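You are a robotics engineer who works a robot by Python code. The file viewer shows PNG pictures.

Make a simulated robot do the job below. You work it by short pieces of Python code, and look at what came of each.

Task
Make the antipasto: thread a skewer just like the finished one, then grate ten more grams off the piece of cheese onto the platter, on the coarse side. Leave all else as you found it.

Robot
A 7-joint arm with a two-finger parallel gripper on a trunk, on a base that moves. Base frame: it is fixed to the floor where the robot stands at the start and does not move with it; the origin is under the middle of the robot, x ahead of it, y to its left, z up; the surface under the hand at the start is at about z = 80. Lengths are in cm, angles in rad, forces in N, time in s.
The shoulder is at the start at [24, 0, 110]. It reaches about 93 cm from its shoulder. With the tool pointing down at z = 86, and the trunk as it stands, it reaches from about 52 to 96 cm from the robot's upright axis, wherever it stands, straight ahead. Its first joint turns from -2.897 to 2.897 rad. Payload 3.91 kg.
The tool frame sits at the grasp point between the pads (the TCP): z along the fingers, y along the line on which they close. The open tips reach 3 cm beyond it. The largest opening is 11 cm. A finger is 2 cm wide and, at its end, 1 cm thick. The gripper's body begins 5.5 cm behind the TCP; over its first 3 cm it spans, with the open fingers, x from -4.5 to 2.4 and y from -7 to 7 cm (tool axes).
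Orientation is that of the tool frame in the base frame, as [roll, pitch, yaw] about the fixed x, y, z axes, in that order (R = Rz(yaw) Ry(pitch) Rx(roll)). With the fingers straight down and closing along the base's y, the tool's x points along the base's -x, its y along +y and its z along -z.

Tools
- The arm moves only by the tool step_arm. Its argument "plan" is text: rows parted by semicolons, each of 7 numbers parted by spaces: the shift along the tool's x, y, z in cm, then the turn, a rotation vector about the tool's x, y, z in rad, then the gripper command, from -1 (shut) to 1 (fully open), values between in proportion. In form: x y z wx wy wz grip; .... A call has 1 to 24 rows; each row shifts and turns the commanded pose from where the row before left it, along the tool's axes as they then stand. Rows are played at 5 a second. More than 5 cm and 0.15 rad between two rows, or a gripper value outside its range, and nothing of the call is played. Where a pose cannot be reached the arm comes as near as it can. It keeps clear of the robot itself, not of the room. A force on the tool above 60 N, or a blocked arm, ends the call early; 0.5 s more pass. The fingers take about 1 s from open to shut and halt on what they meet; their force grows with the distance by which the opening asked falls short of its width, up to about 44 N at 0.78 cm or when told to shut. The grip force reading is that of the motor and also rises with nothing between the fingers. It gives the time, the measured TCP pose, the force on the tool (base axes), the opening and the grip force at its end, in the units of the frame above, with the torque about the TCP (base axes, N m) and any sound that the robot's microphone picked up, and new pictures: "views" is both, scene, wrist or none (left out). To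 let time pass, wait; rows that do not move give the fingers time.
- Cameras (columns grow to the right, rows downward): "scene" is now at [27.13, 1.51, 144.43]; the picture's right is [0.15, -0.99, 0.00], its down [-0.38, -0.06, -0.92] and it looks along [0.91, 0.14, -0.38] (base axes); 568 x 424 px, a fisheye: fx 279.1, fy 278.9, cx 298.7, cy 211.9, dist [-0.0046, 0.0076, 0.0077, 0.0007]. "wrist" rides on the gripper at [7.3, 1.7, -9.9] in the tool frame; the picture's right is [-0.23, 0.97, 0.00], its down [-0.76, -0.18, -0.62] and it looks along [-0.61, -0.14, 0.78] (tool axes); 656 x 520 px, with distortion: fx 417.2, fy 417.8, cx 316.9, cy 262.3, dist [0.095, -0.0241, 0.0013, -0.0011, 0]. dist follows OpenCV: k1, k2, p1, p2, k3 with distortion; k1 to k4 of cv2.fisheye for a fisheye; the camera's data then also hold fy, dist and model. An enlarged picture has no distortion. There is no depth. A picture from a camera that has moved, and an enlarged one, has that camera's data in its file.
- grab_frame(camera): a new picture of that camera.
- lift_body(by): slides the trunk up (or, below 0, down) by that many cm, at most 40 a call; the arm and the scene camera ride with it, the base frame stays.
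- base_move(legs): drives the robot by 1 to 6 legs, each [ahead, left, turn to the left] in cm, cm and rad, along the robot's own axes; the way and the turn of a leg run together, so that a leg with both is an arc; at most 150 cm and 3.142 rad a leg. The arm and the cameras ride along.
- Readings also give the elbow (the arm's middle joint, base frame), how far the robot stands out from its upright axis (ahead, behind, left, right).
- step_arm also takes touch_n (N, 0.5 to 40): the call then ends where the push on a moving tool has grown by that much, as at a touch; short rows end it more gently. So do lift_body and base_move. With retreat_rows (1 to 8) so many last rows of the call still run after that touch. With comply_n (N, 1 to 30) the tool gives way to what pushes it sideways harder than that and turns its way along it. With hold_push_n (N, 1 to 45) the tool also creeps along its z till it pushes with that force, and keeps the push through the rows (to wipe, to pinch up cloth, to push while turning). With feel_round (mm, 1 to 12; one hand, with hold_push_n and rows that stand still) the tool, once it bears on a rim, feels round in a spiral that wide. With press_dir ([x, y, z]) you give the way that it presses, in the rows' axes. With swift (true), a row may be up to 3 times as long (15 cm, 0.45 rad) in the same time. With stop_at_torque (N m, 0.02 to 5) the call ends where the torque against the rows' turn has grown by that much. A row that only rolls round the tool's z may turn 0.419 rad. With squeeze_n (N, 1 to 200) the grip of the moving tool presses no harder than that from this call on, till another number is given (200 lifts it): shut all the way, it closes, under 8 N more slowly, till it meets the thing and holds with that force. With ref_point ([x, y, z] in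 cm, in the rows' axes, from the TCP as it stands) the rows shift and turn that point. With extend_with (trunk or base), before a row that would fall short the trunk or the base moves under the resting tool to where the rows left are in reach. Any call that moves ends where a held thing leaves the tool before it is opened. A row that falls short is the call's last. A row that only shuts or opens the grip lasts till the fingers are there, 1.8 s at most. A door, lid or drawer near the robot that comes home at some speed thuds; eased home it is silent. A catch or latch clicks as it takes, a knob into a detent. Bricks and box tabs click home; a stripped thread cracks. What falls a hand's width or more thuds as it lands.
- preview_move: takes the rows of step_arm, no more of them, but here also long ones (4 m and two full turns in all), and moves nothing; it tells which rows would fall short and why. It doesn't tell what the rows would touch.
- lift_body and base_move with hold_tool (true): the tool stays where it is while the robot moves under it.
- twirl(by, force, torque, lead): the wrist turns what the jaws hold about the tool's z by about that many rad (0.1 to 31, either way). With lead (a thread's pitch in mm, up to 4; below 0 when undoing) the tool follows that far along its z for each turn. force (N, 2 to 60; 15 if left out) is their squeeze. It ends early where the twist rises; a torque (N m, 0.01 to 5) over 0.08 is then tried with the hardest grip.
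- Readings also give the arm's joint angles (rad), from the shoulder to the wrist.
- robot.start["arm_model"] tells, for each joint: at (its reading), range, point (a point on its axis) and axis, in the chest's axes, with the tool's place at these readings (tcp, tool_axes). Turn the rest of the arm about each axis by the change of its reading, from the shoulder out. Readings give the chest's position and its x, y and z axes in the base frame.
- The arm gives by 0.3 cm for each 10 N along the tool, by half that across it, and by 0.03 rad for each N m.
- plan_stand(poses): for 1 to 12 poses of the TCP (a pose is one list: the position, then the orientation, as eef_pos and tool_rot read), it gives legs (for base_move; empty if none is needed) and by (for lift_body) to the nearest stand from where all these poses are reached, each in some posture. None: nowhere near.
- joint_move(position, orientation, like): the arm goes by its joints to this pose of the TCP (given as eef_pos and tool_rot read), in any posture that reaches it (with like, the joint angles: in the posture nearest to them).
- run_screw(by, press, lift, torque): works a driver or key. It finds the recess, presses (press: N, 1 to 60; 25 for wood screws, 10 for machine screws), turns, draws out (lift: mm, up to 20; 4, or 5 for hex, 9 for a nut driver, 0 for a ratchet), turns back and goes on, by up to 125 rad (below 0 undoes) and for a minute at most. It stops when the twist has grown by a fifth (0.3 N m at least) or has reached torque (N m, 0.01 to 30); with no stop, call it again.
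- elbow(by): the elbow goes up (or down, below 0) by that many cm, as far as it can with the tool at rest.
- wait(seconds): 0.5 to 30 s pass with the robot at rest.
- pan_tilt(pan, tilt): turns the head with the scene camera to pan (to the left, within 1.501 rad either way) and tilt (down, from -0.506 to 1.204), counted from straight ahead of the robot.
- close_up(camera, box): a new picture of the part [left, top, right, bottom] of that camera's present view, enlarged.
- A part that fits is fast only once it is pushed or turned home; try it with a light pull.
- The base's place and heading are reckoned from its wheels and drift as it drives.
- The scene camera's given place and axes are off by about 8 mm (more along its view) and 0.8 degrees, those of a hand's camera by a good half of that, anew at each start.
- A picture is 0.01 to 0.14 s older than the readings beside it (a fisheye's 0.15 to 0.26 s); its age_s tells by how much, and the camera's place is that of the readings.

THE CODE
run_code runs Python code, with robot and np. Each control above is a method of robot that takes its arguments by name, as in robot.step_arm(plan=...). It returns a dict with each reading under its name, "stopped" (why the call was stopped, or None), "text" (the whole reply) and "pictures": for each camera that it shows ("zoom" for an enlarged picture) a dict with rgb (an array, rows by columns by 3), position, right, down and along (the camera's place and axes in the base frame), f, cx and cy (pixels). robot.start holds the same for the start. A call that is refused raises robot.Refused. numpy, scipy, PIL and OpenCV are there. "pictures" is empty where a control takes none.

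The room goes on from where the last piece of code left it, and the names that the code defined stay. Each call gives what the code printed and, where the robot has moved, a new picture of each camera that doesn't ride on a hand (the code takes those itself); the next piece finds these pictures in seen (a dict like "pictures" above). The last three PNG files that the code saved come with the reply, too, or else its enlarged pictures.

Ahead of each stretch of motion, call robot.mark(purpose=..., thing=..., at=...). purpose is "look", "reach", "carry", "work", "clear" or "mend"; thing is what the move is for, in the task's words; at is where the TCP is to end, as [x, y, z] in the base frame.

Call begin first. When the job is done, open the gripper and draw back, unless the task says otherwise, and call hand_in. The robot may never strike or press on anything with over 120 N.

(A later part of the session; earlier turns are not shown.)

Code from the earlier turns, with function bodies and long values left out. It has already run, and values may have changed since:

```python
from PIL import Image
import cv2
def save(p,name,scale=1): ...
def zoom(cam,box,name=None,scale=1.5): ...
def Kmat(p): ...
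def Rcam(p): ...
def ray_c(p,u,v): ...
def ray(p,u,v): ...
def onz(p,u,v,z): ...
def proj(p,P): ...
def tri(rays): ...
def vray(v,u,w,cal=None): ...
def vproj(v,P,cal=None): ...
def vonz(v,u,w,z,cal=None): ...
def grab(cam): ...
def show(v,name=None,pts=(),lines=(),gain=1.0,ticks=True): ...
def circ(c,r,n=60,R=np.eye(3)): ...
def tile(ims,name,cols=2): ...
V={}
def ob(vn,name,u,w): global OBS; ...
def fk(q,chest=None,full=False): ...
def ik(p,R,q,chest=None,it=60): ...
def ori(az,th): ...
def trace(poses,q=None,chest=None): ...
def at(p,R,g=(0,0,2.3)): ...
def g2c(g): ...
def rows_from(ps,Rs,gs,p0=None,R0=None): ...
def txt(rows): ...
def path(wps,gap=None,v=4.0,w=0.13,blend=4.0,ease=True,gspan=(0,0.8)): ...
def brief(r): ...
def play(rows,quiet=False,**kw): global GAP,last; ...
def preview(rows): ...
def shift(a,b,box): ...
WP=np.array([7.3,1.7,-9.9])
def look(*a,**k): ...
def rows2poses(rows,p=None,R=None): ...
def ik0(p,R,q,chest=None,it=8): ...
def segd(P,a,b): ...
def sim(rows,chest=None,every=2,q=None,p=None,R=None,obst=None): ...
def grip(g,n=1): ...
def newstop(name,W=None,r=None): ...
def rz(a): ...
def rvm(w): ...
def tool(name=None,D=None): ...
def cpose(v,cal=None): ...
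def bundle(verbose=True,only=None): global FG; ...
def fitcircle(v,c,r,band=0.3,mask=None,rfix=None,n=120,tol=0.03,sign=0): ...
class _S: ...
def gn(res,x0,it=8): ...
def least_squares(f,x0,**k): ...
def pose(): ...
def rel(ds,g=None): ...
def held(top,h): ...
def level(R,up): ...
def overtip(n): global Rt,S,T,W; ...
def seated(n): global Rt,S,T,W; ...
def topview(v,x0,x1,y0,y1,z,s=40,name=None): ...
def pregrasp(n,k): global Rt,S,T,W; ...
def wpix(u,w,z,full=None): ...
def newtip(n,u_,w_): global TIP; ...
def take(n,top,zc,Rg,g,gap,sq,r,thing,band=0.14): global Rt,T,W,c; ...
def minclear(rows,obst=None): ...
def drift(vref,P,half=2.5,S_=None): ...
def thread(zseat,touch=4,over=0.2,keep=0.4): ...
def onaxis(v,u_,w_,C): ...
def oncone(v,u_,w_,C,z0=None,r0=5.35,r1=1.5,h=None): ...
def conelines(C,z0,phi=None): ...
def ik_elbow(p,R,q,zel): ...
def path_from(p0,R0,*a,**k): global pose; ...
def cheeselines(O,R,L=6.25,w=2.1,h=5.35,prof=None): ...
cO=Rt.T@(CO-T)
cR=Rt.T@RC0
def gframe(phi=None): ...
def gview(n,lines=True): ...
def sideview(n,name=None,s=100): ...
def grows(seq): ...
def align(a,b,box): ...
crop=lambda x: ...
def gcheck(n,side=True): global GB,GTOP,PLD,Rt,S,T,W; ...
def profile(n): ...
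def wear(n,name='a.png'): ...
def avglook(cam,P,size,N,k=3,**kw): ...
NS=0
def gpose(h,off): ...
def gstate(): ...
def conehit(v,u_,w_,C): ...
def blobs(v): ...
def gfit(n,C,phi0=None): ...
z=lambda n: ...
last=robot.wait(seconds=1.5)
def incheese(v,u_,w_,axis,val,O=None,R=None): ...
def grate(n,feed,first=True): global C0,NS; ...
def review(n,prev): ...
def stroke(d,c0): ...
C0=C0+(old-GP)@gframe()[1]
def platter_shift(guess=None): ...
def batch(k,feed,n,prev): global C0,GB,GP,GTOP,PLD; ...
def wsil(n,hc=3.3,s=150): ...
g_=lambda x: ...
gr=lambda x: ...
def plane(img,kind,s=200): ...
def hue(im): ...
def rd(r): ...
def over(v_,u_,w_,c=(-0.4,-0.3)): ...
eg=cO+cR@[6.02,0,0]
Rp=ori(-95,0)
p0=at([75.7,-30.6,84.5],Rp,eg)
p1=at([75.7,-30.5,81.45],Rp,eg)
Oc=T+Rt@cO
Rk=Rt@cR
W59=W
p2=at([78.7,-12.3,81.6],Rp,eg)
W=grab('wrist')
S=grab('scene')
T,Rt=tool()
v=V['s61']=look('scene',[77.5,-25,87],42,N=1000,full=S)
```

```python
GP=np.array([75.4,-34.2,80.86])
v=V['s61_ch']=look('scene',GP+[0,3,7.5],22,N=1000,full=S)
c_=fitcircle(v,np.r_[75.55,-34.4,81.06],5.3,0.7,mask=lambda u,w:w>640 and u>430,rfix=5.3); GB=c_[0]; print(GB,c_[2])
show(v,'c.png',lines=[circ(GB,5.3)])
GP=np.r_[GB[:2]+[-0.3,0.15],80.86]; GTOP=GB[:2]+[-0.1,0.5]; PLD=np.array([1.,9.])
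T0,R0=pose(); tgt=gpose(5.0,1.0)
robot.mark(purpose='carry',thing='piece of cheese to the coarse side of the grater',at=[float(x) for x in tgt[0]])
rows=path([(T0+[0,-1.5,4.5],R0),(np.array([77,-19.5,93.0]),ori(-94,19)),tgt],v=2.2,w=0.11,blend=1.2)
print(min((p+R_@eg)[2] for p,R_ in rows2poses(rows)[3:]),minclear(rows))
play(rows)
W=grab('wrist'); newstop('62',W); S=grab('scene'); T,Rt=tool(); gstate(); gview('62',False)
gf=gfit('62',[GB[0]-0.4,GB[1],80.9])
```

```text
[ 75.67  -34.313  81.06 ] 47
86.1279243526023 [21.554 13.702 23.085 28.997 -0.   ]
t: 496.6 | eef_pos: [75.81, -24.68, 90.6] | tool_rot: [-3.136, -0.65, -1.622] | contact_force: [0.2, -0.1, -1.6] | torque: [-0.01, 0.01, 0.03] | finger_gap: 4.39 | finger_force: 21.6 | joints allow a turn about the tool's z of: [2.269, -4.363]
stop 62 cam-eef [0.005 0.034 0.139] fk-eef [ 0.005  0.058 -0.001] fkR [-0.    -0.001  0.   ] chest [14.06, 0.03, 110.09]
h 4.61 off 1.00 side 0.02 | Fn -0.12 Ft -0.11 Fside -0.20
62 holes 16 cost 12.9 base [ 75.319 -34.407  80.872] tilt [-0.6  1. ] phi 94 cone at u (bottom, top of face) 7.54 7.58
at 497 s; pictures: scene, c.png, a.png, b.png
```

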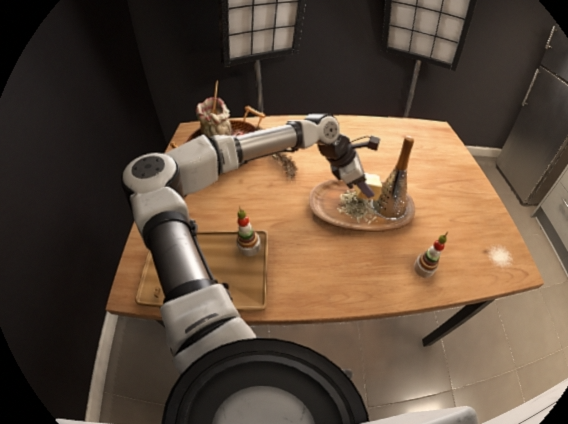

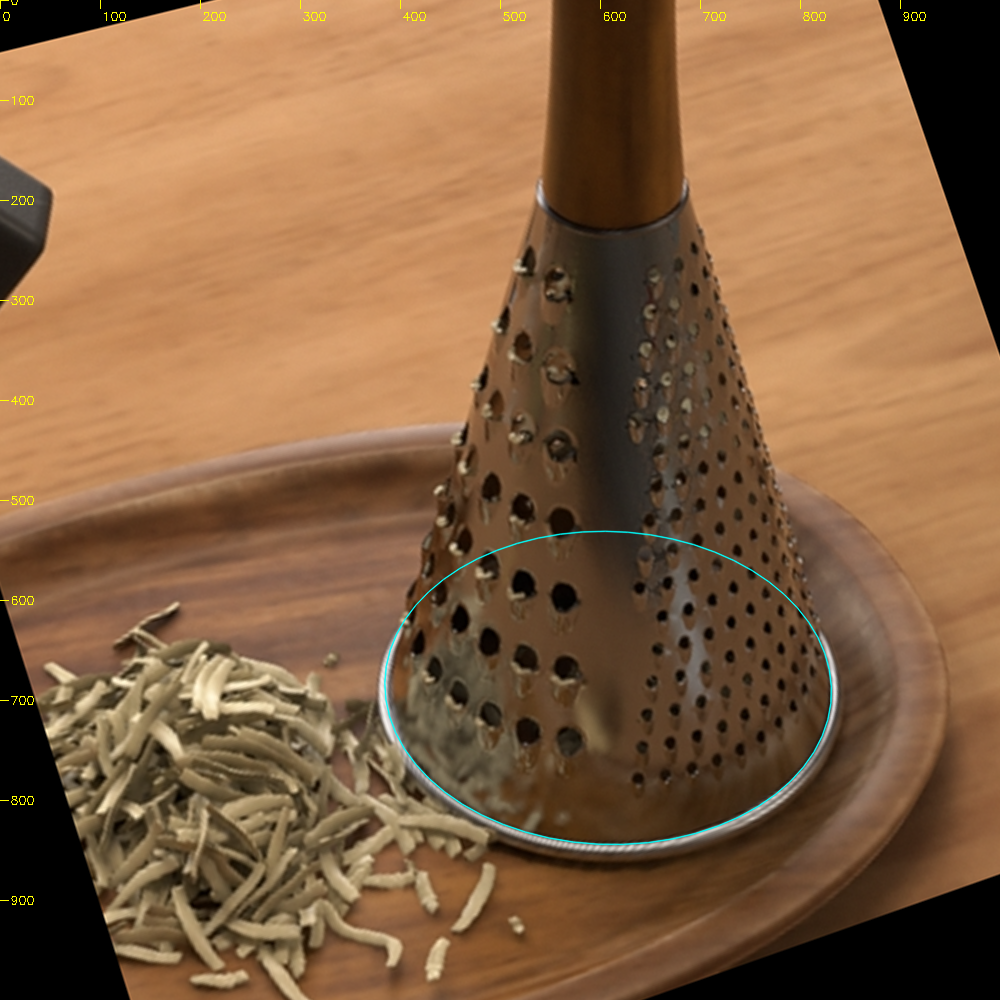

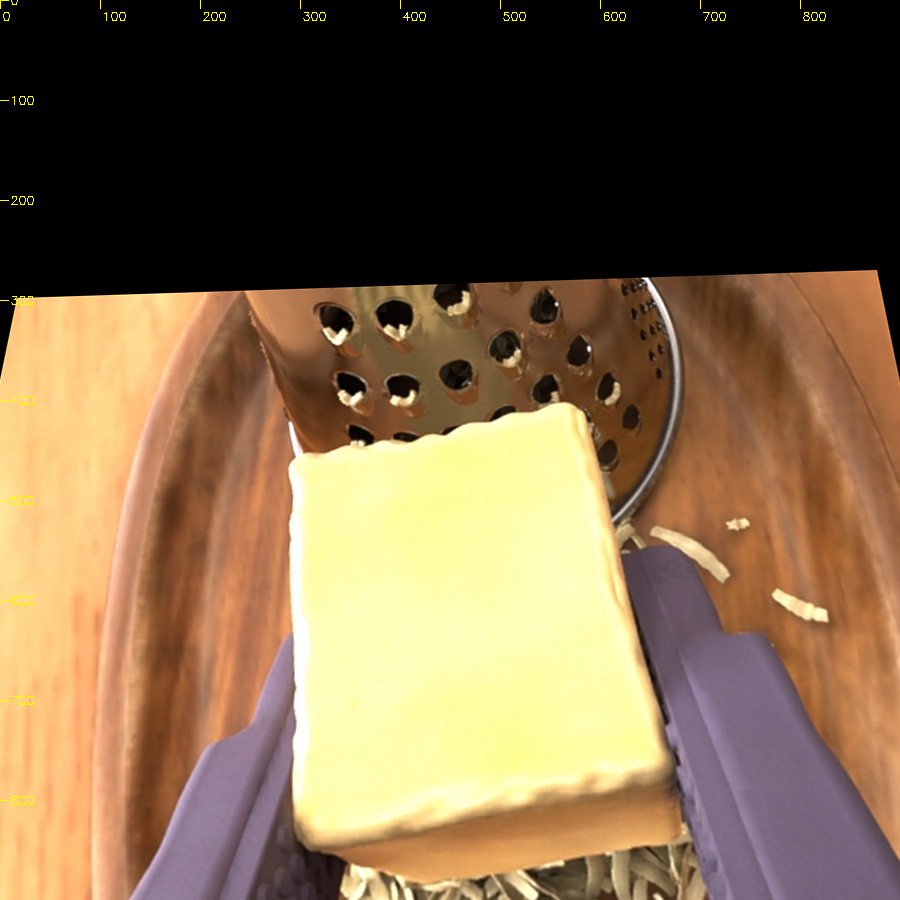

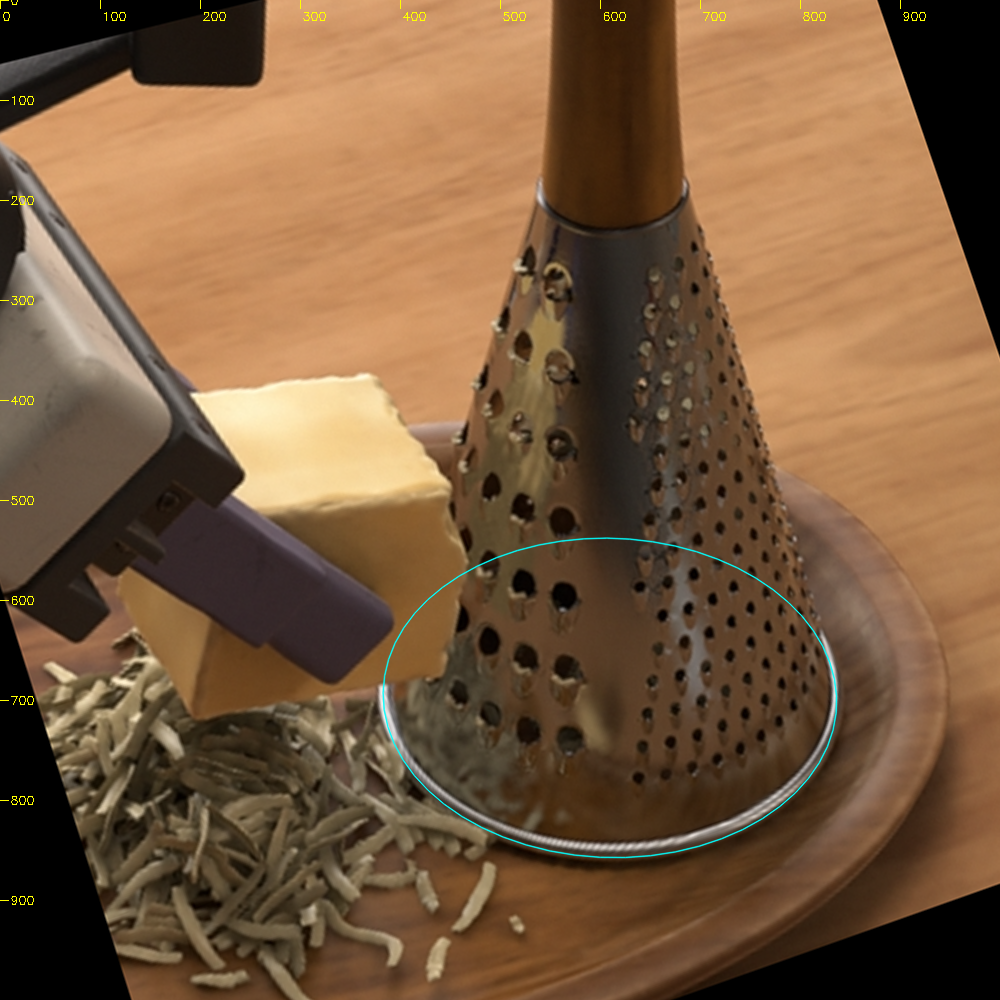

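```python
def stroke(d,c0):
    prof=[(11.1,-0.10),(10.15,-0.17),(9.15,-0.14),(8.15,-0.08),(7.15,-0.095),(6.15,-0.125),(5.15,-0.155),(4.15,-0.19),(3.15,-0.22),(3.0,0.35),(7.2,0.5),(11.3,0.15)]
    return [(h,c0+o) for h,o in prof]
def grate(n,feed,start=None):
    global C0,NS
    seq=[]
    for i in range(n):
        s_=stroke(0,C0); seq+=s_[9:]+s_[:9]; C0-=feed; NS+=1
    seq[0]=(3.4,seq[0][1]+0.1) if start is None else start
    rr=grows(seq); cuts=[0]+list(range(15,len(rr),24))+[len(rr)]
    for a,b in zip(cuts[:-1],cuts[1:]):
        r_=play(rr[a:b],quiet=True); print('cmd %.2f'%seq[b-1][1],end=' '); gstate()
        extra=[l for l in r_['text'].split('\n') if 'sound' in l or 'heard' in l]
        if extra: print(extra); break
        if r_['stopped']: break
def review(n,prev):
    gcheck(n); gf=gfit(n,[GB[0]-0.4,GB[1],80.9],95)
    tile([z('w%s_ch'%prev),z('w%s_ch'%n)],'a.png',1)
    A=V['s55_side']['side']; Bm,sh,cc=align(A,V['s%s_side'%n]['side'],(480,370,625,480)); tile([crop(A),crop(Bm),crop(np.dstack([A[...,0],Bm[...,0],Bm[...,0]]))],'c.png',3)
    return gf
def batch(k,feed,n,prev,start=None):
    global GB,GTOP,GP,C0,PLD
    robot.mark(purpose='work',thing='piece of cheese on the coarse side of the grater',at=[float(x) for x in gpose(3.15,C0-k*feed)[0]])
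    c=C0; grate(k,feed,start); s=(c-C0)*0.94; d=np.array([-0.1*s,-s,0])
    GB=GB+d; GTOP=GTOP+d[:2]; PLD=PLD+d[:2]
    old=GP.copy(); GP=GP+d; C0=C0+(old-GP)@gframe()[1]; print('C0',C0,'GP',GP)
    return review(n,prev)
C0=-0.30
mc=minclear(grows([(11.3,C0),(7,C0),(3,C0-0.2)])); print(mc,last['elbow'])
if mc[:2].min()>11: gf=batch(10,0.22,'63','57',start=(5.5,0.6))
print(last['joint angles'],last['elbow'])
```

```text
[19.057 11.353 23.756 33.246 -0.   ] [55.8, 17.0, 112.14]
cmd -0.37 h 11.08 off -0.43 side 0.09 | Fn -0.14 Ft 0.82 Fside 0.38
cmd -0.81 h 11.20 off -1.01 side -0.06 | Fn 0.42 Ft -0.33 Fside -1.48
cmd -1.25 h 11.31 off -1.16 side -0.04 | Fn 0.25 Ft -0.29 Fside -0.18
cmd -1.69 h 11.25 off -1.61 side 0.34 | Fn 0.31 Ft 0.82 Fside -0.49
cmd -2.13 h 11.34 off -2.03 side -0.06 | Fn 0.20 Ft -0.18 Fside -0.69
cmd -2.50 h 3.15 off -2.28 side -0.06 | Fn 2.90 Ft 0.96 Fside -0.26
C0 -0.4740075825591483 GP [ 75.163 -36.231  80.86 ]
stop 63 cam-eef [-0.025  0.157  0.025] fk-eef [-0.004  0.027  0.021] fkR [-0.001  0.    -0.   ] chest [14.07, -0.05, 109.95]
h 2.70 off -0.20 side -0.15 | Fn 2.90 Ft 0.96 Fside -0.26
base [ 75.464 -36.32   81.06 ] 32
top [ 75.688 -35.631] 0.97
platter shift [0.393 7.382] 0.80
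63 holes 14 cost 12.5 base [ 75.031 -36.432  81.015] tilt [-2.   1.3] phi 94 cone at u (bottom, top of face) 6.19 6.18
[-0.52, 1.611, 1.744, 1.618, 1.115, 0.855, 0.726] [56.97, 15.01, 110.96]
at 526 s; pictures: scene, b.png, a.png, c.png
```

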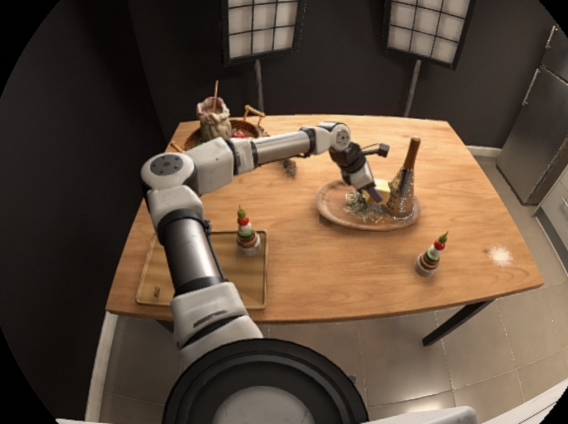

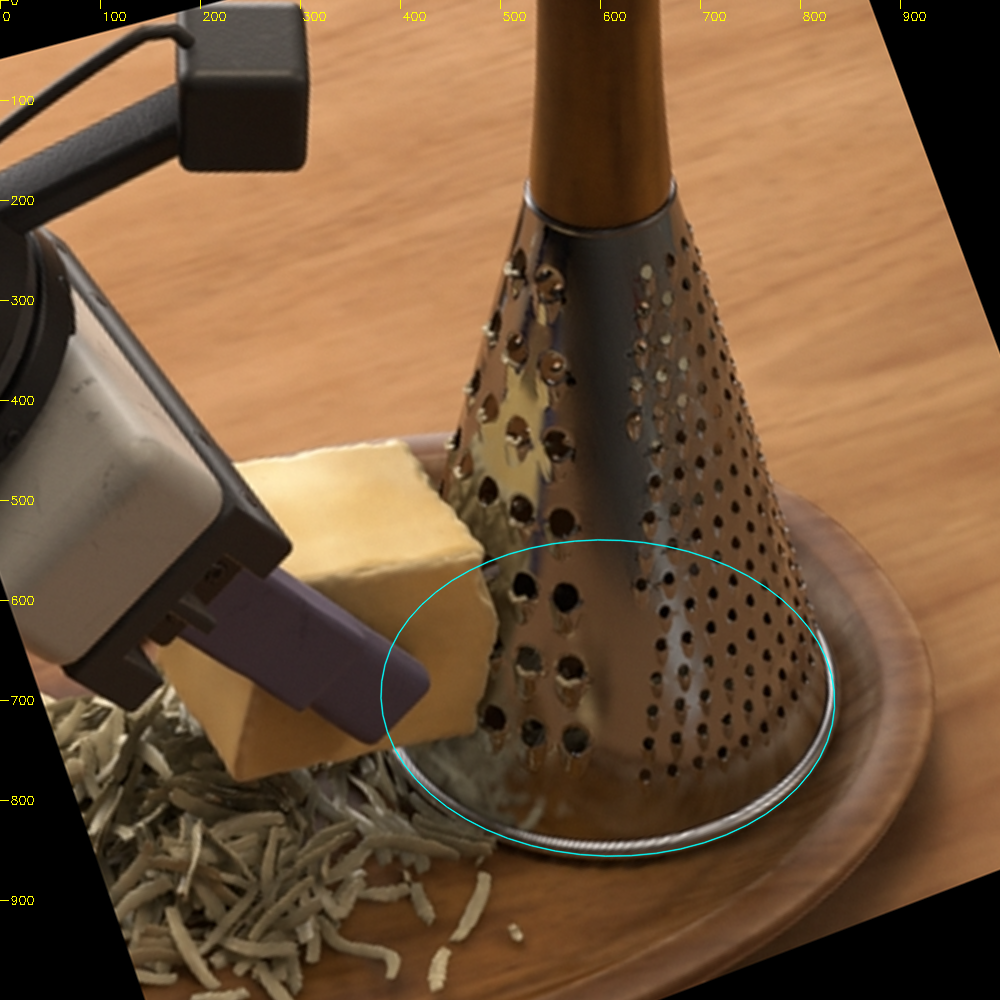

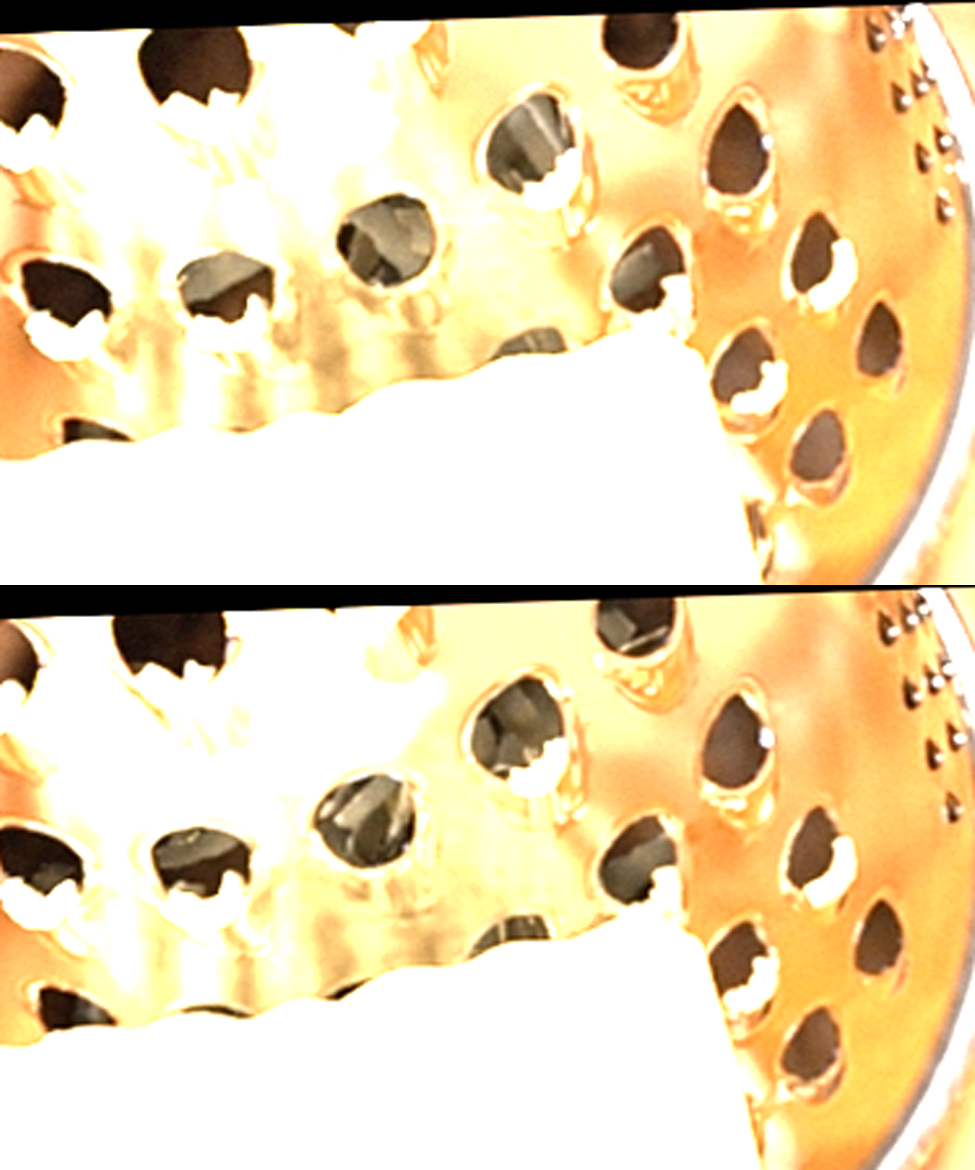

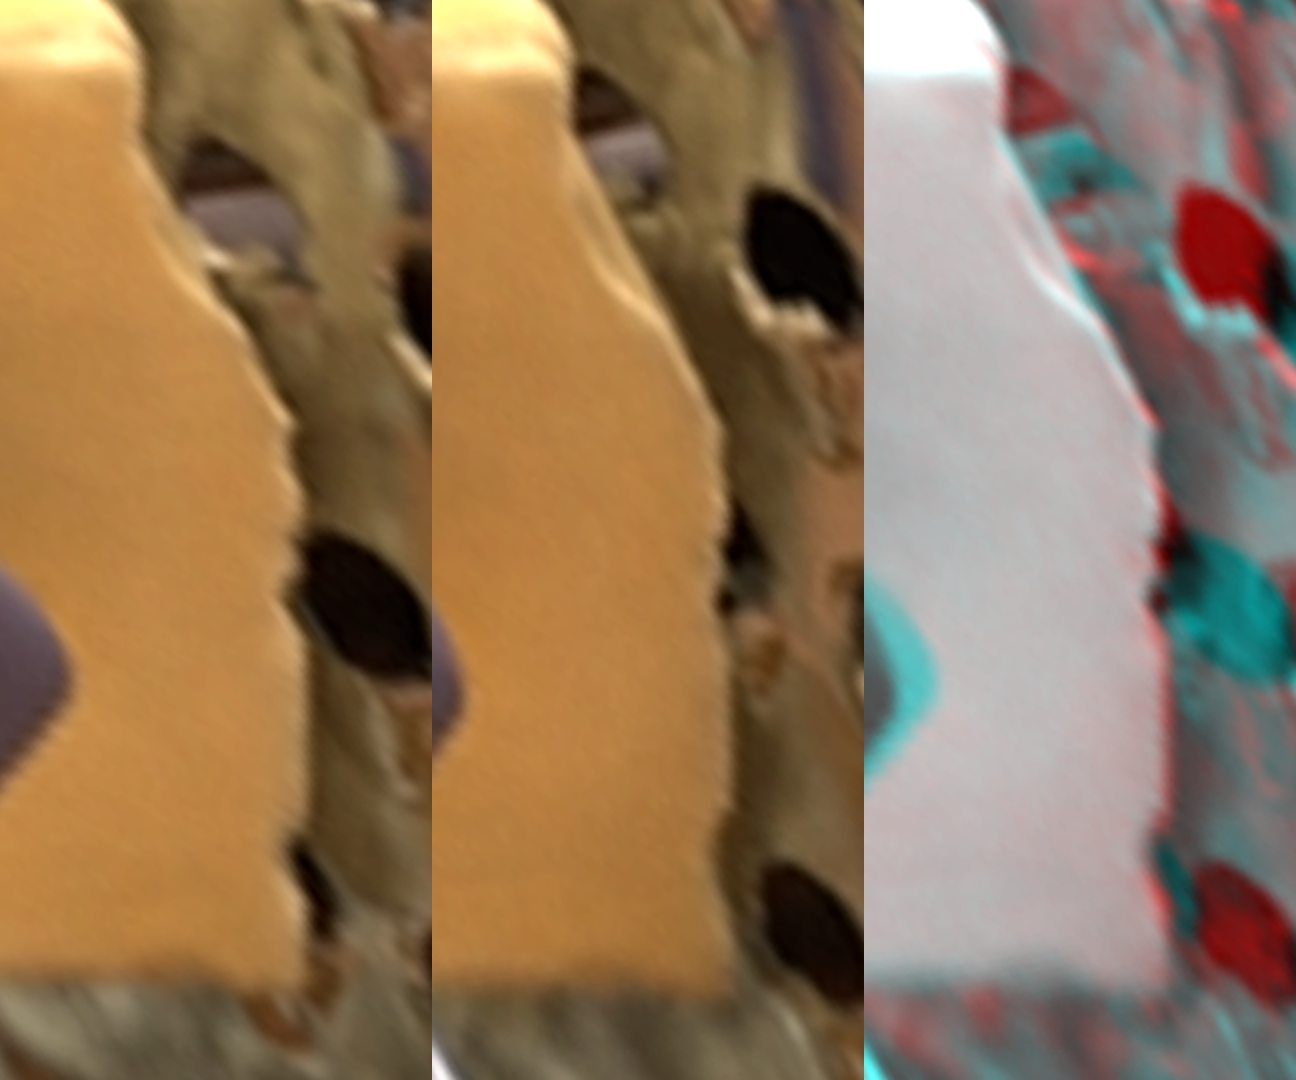

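```python
robot.mark(purpose='work',thing='piece of cheese on the coarse side of the grater',at=[float(x) for x in pose()[0]])
last=robot.elbow(by=7); print(last['elbow'],last['stopped']); gstate()
gf=batch(14,0.22,'64','63')
print(last['joint angles'],last['elbow'])
```

```text
[57.17, 12.47, 117.64] None
h 2.75 off -0.35 side -0.16 | Fn 0.78 Ft 0.31 Fside 0.04
cmd -0.54 h 11.23 off -0.08 side 0.24 | Fn 0.29 Ft 0.11 Fside 0.81
cmd -0.98 h 10.96 off -0.91 side 0.05 | Fn 0.68 Ft 0.33 Fside 0.13
cmd -1.42 h 11.13 off -1.15 side 0.08 | Fn -0.37 Ft 0.67 Fside 0.17
cmd -1.86 h 11.01 off -1.69 side -0.05 | Fn -0.10 Ft -0.11 Fside -0.50
cmd -2.30 h 10.97 off -2.00 side 0.03 | Fn 0.92 Ft -0.03 Fside -0.05
cmd -2.74 h 10.94 off -2.37 side 0.19 | Fn -0.79 Ft 1.48 Fside -0.16
cmd -3.18 h 11.22 off -3.08 side 0.08 | Fn 0.29 Ft -0.81 Fside 0.83
cmd -3.55 h 2.90 off -3.38 side -0.02 | Fn 1.47 Ft 0.66 Fside 0.17
C0 -0.7176181981419516 GP [ 74.874 -39.126  80.86 ]
stop 64 cam-eef [ 0.01   0.07  -0.117] fk-eef [-0.012 -0.01  -0.068] fkR [-0.001  0.001  0.   ] chest [14.07, 0.02, 110.02]
h 2.24 off -0.53 side -0.16 | Fn 1.47 Ft 0.66 Fside 0.17
base [ 75.205 -39.466  81.06 ] 25
top [ 75.424 -38.851] 0.99
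platter shift [-0.321  4.237] 0.81
64 holes 14 cost 10.8 base [ 74.804 -39.395  80.901] tilt [-0.6  0.9] phi 95 cone at u (bottom, top of face) 5.98 6.04
[-0.384, 1.819, 1.984, 1.592, 0.78, 0.642, 0.86] [57.98, 10.25, 117.57]
at 567 s; pictures: scene, b.png, a.png, c.png
```

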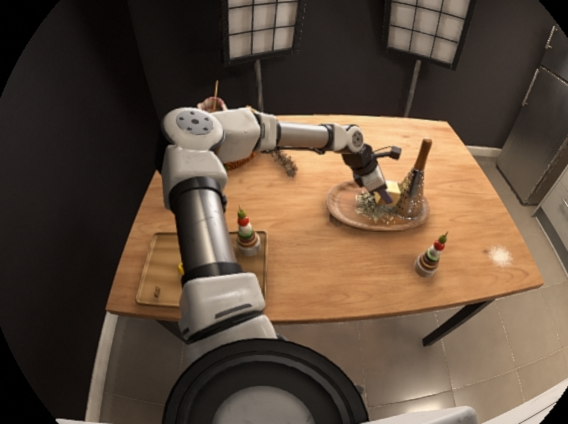

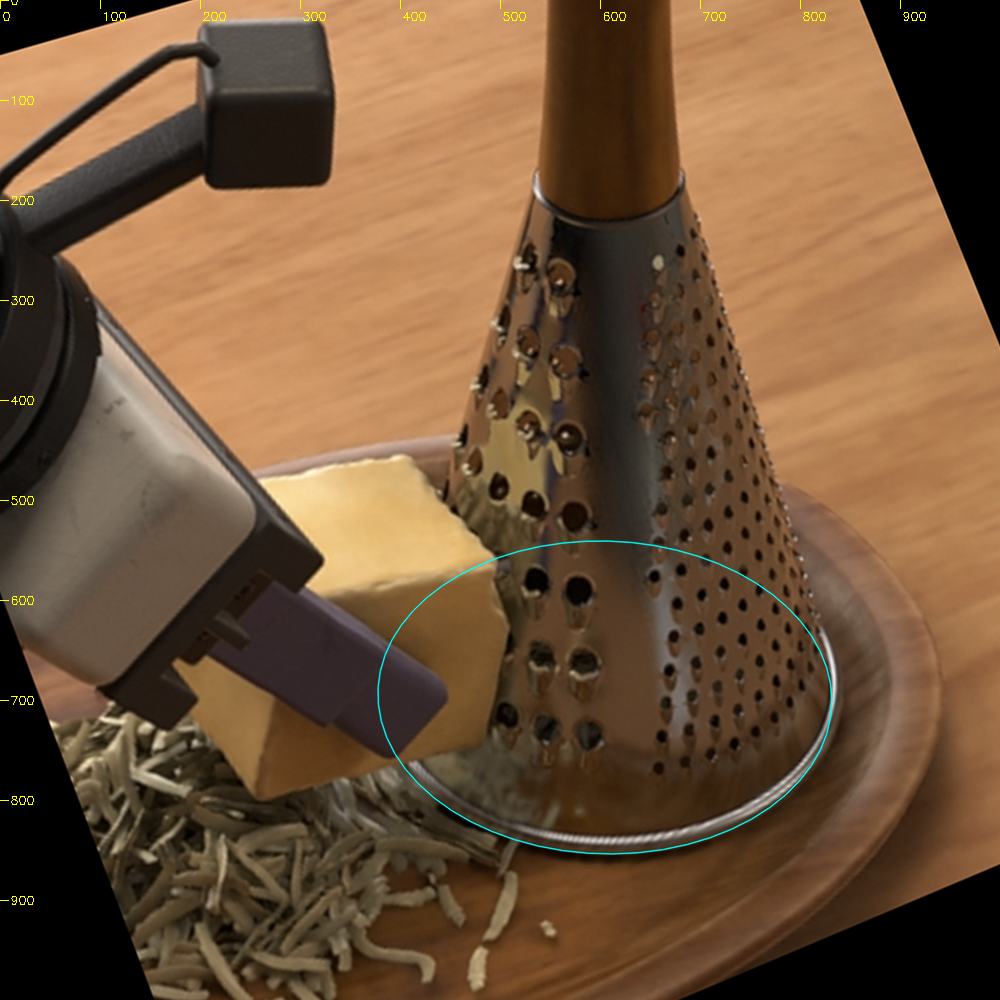

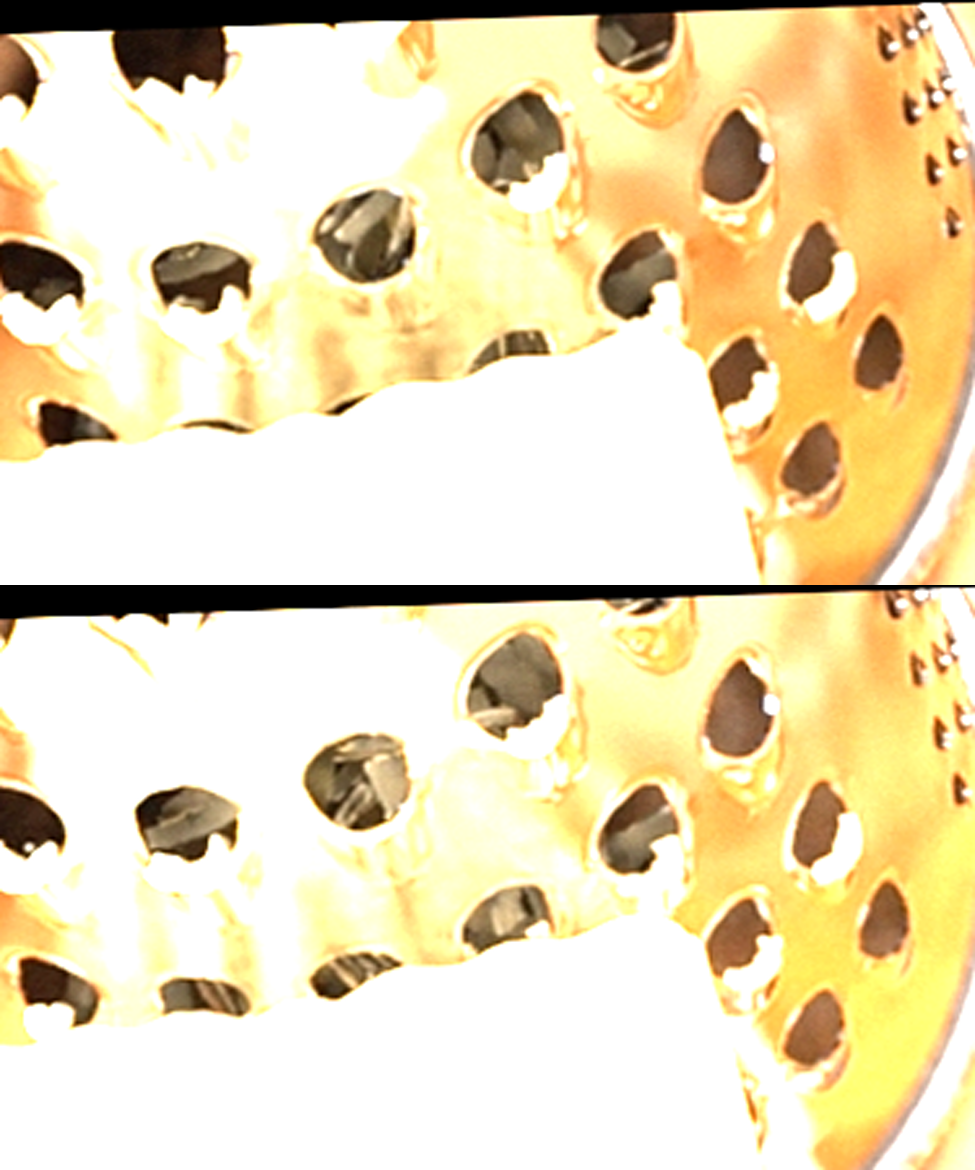

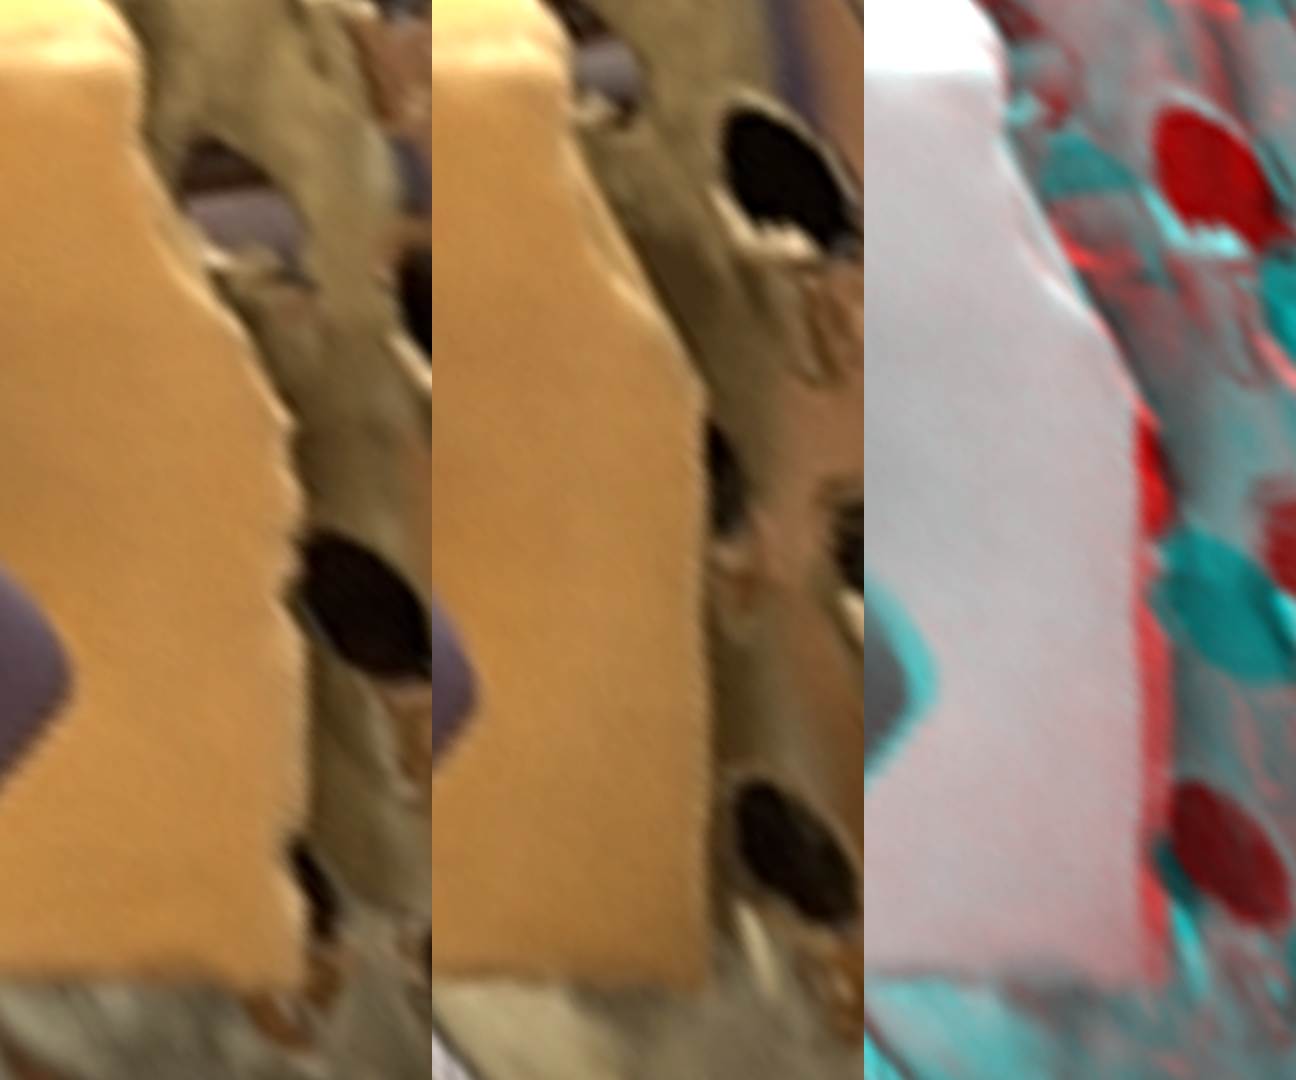

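```python
C0=-0.62
gf=batch(12,0.22,'65','64')
print(last['joint angles'],last['elbow'])
```

```text
cmd -0.69 h 11.29 off -0.69 side 0.10 | Fn 0.02 Ft 0.68 Fside 0.59
cmd -1.13 h 11.33 off -0.99 side -0.12 | Fn 0.21 Ft -0.59 Fside -0.58
cmd -1.57 h 11.21 off -1.54 side -0.13 | Fn 1.09 Ft 0.65 Fside -0.45
cmd -2.01 h 11.16 off -1.55 side 0.12 | Fn -0.74 Ft 0.44 Fside 0.26
cmd -2.45 h 11.11 off -2.14 side 0.09 | Fn 0.29 Ft -0.20 Fside -0.58
cmd -2.89 h 11.01 off -2.27 side 0.03 | Fn 0.29 Ft 0.42 Fside 0.11
cmd -3.26 h 3.06 off -2.94 side 0.09 | Fn 1.99 Ft 1.57 Fside -0.02
C0 -0.828809099070976 GP [ 74.625 -41.607  80.86 ]
stop 65 cam-eef [-0.005  0.2   -0.005] fk-eef [ 0.138  0.079 -0.192] fkR [-0.001  0.    -0.001] chest [13.99, -0.03, 109.93]
h 2.52 off -0.45 side -0.03 | Fn 1.99 Ft 1.57 Fside -0.02
base [ 75.028 -41.837  81.06 ] 26
top [ 75.4   -40.932] 0.99
platter shift [-0.769  2.055] 0.80
65 holes 13 cost 10.8 base [ 74.446 -41.743  81.07 ] tilt [-1.7  1.5] phi 96 cone at u (bottom, top of face) 5.88 5.87
[-0.326, 1.824, 1.993, 1.566, 0.784, 0.63, 0.824] [58.5, 8.11, 117.69]
at 602 s; pictures: scene, b.png, a.png, c.png
```

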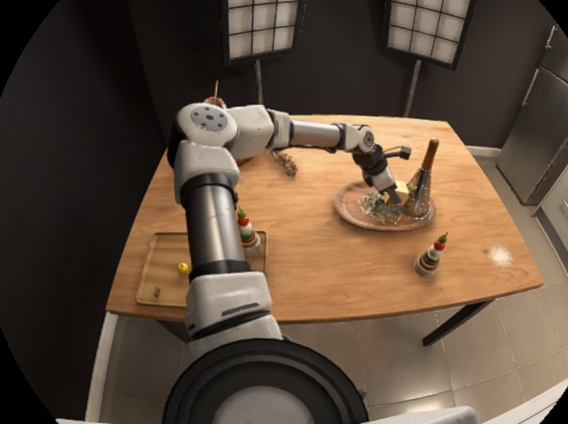

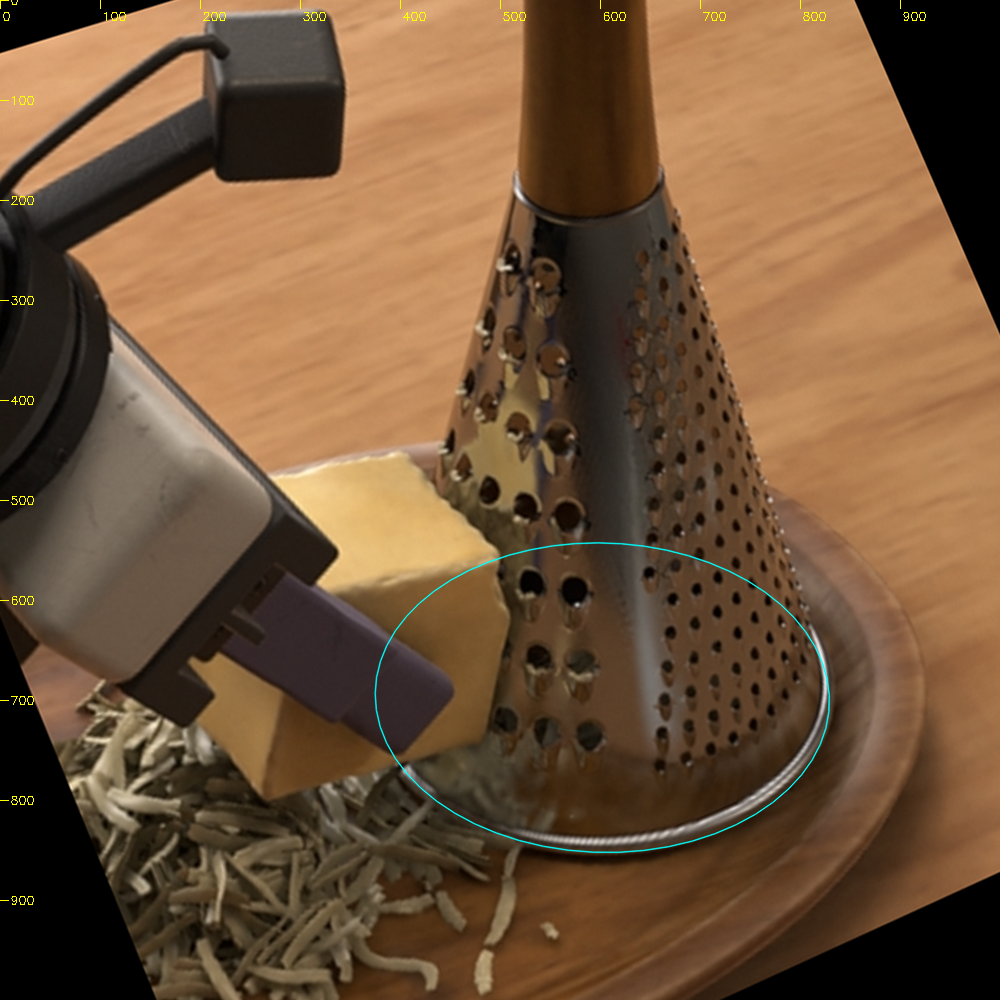

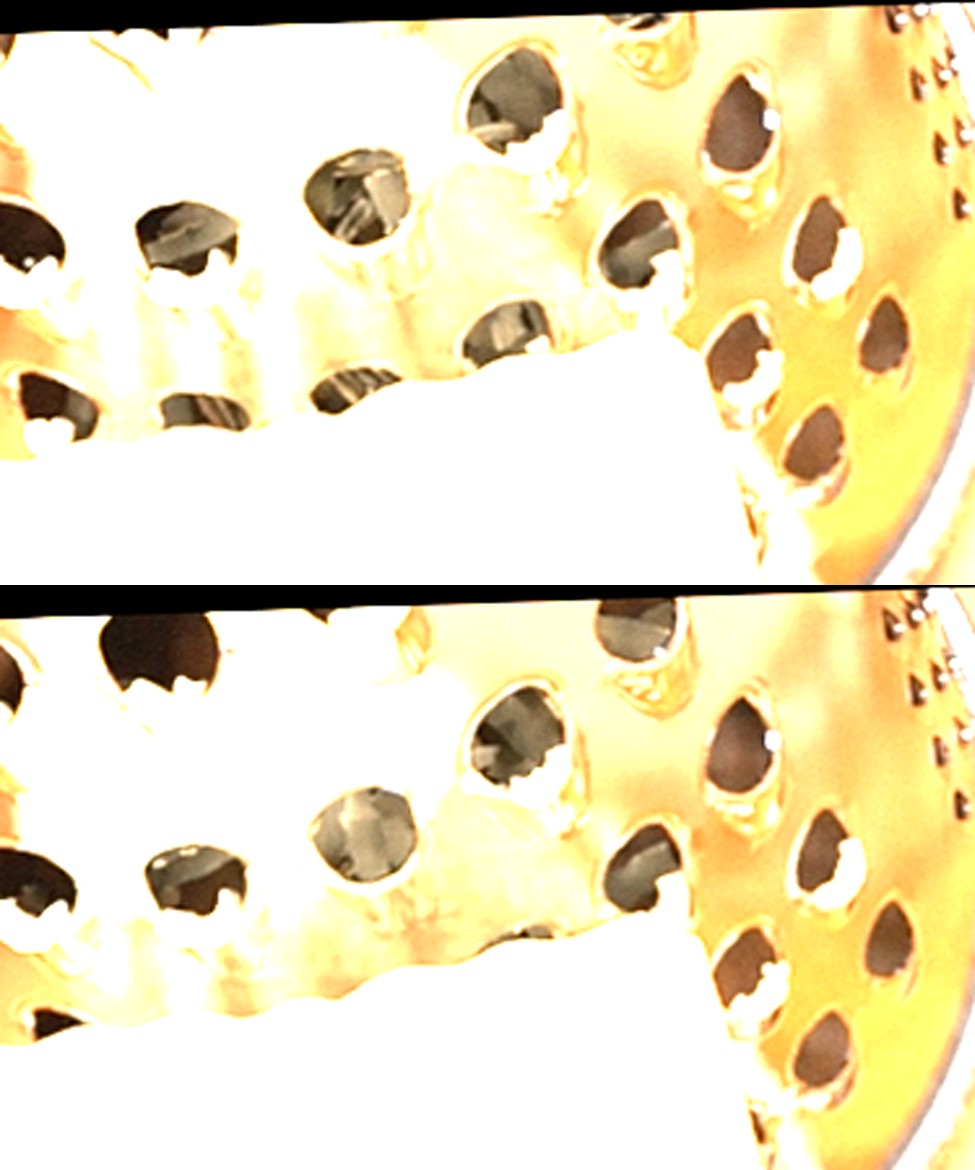

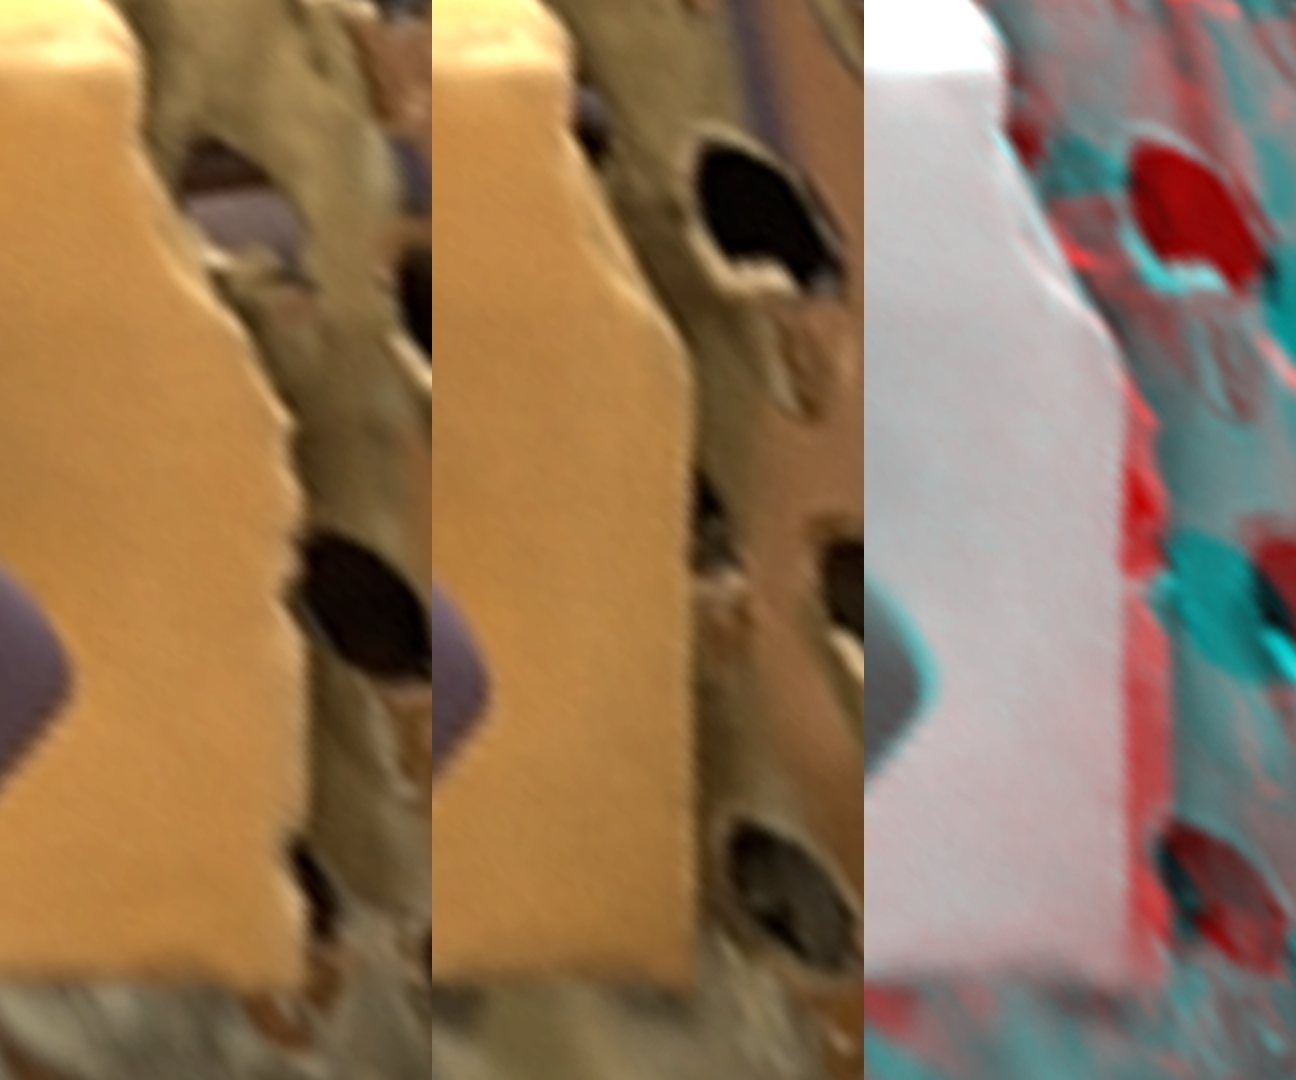

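```python
P,R,us=gf
Oc=T+Rt@cO; Rk=Rt@cR
cam=T+Rt@WP; aim=cam+(P+[0,-0.5,0.3]-cam)*0.55
va=V['w65_h']=avglook('wrist',aim,5.2,1000,k=6,full=W,up=None)
vs=V['s65_h']=avglook('scene',P+[-3,1.5,4.0],8,1000,k=6,full=S); im=show(vs,gain=1.8)
for hh in (0,1,2,3,4): 
    u_,w_=vproj(vs,np.r_[P[:2]+[-0.4,-0.3],80.86+hh]); cv2.drawMarker(im,(int(u_),int(w_)),(255,0,255),cv2.MARKER_CROSS,12,1)
uv=vproj(vs,np.array(circ(np.r_[P[:2]+[-0.4,-0.3],80.95],2.3))); cv2.polylines(im,[uv.astype(np.int32)],False,(255,0,255),1)
Image.fromarray(im).save('b.png')
h_,o_=gstate(); C65=o_; tgt=gpose(h_+0.3,o_+0.75)
robot.mark(purpose='look',thing='weight of the piece of cheese',at=[float(x) for x in tgt[0]])
play(grows([(h_+0.15,o_+0.4),(h_+0.3,o_+0.75)]))
WT2=[]
for i in range(2): last=robot.wait(seconds=30); WT2.append(last); print(last['mean force'])
W=grab('wrist'); newstop('66',W); S=grab('scene'); T,Rt=tool(); gstate()
vb=V['w66_h']=avglook('wrist',aim,5.2,1000,k=6,full=W,up=None)
tile([show(va,gain=1.8)[200:850],show(vb,gain=1.8)[200:850]],'a.png',1)
```

```text
h 2.52 off -0.45 side -0.03 | Fn 1.99 Ft 1.57 Fside -0.02
t: 607.8 | eef_pos: [75.24, -32.21, 88.48] | tool_rot: [3.14, -0.657, -1.627] | contact_force: [0.5, 0.8, -1.6] | torque: [0.01, -0.01, -0.02] | finger_gap: 4.39 | finger_force: 22.0 | joints allow a turn about the tool's z of: [2.443, -4.538]
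[0.03, -0.06, -1.35]
[0.01, -0.04, -1.37]
stop 66 cam-eef [ 0.059 -0.21   0.042] fk-eef [-0.083 -0.14  -0.111] fkR [0.002 0.001 0.001] chest [13.99, -0.03, 109.93]
h 2.61 off 0.35 side -0.13 | Fn -0.02 Ft 0.11 Fside -0.01
at 668 s; pictures: scene, b.png, a.png
```

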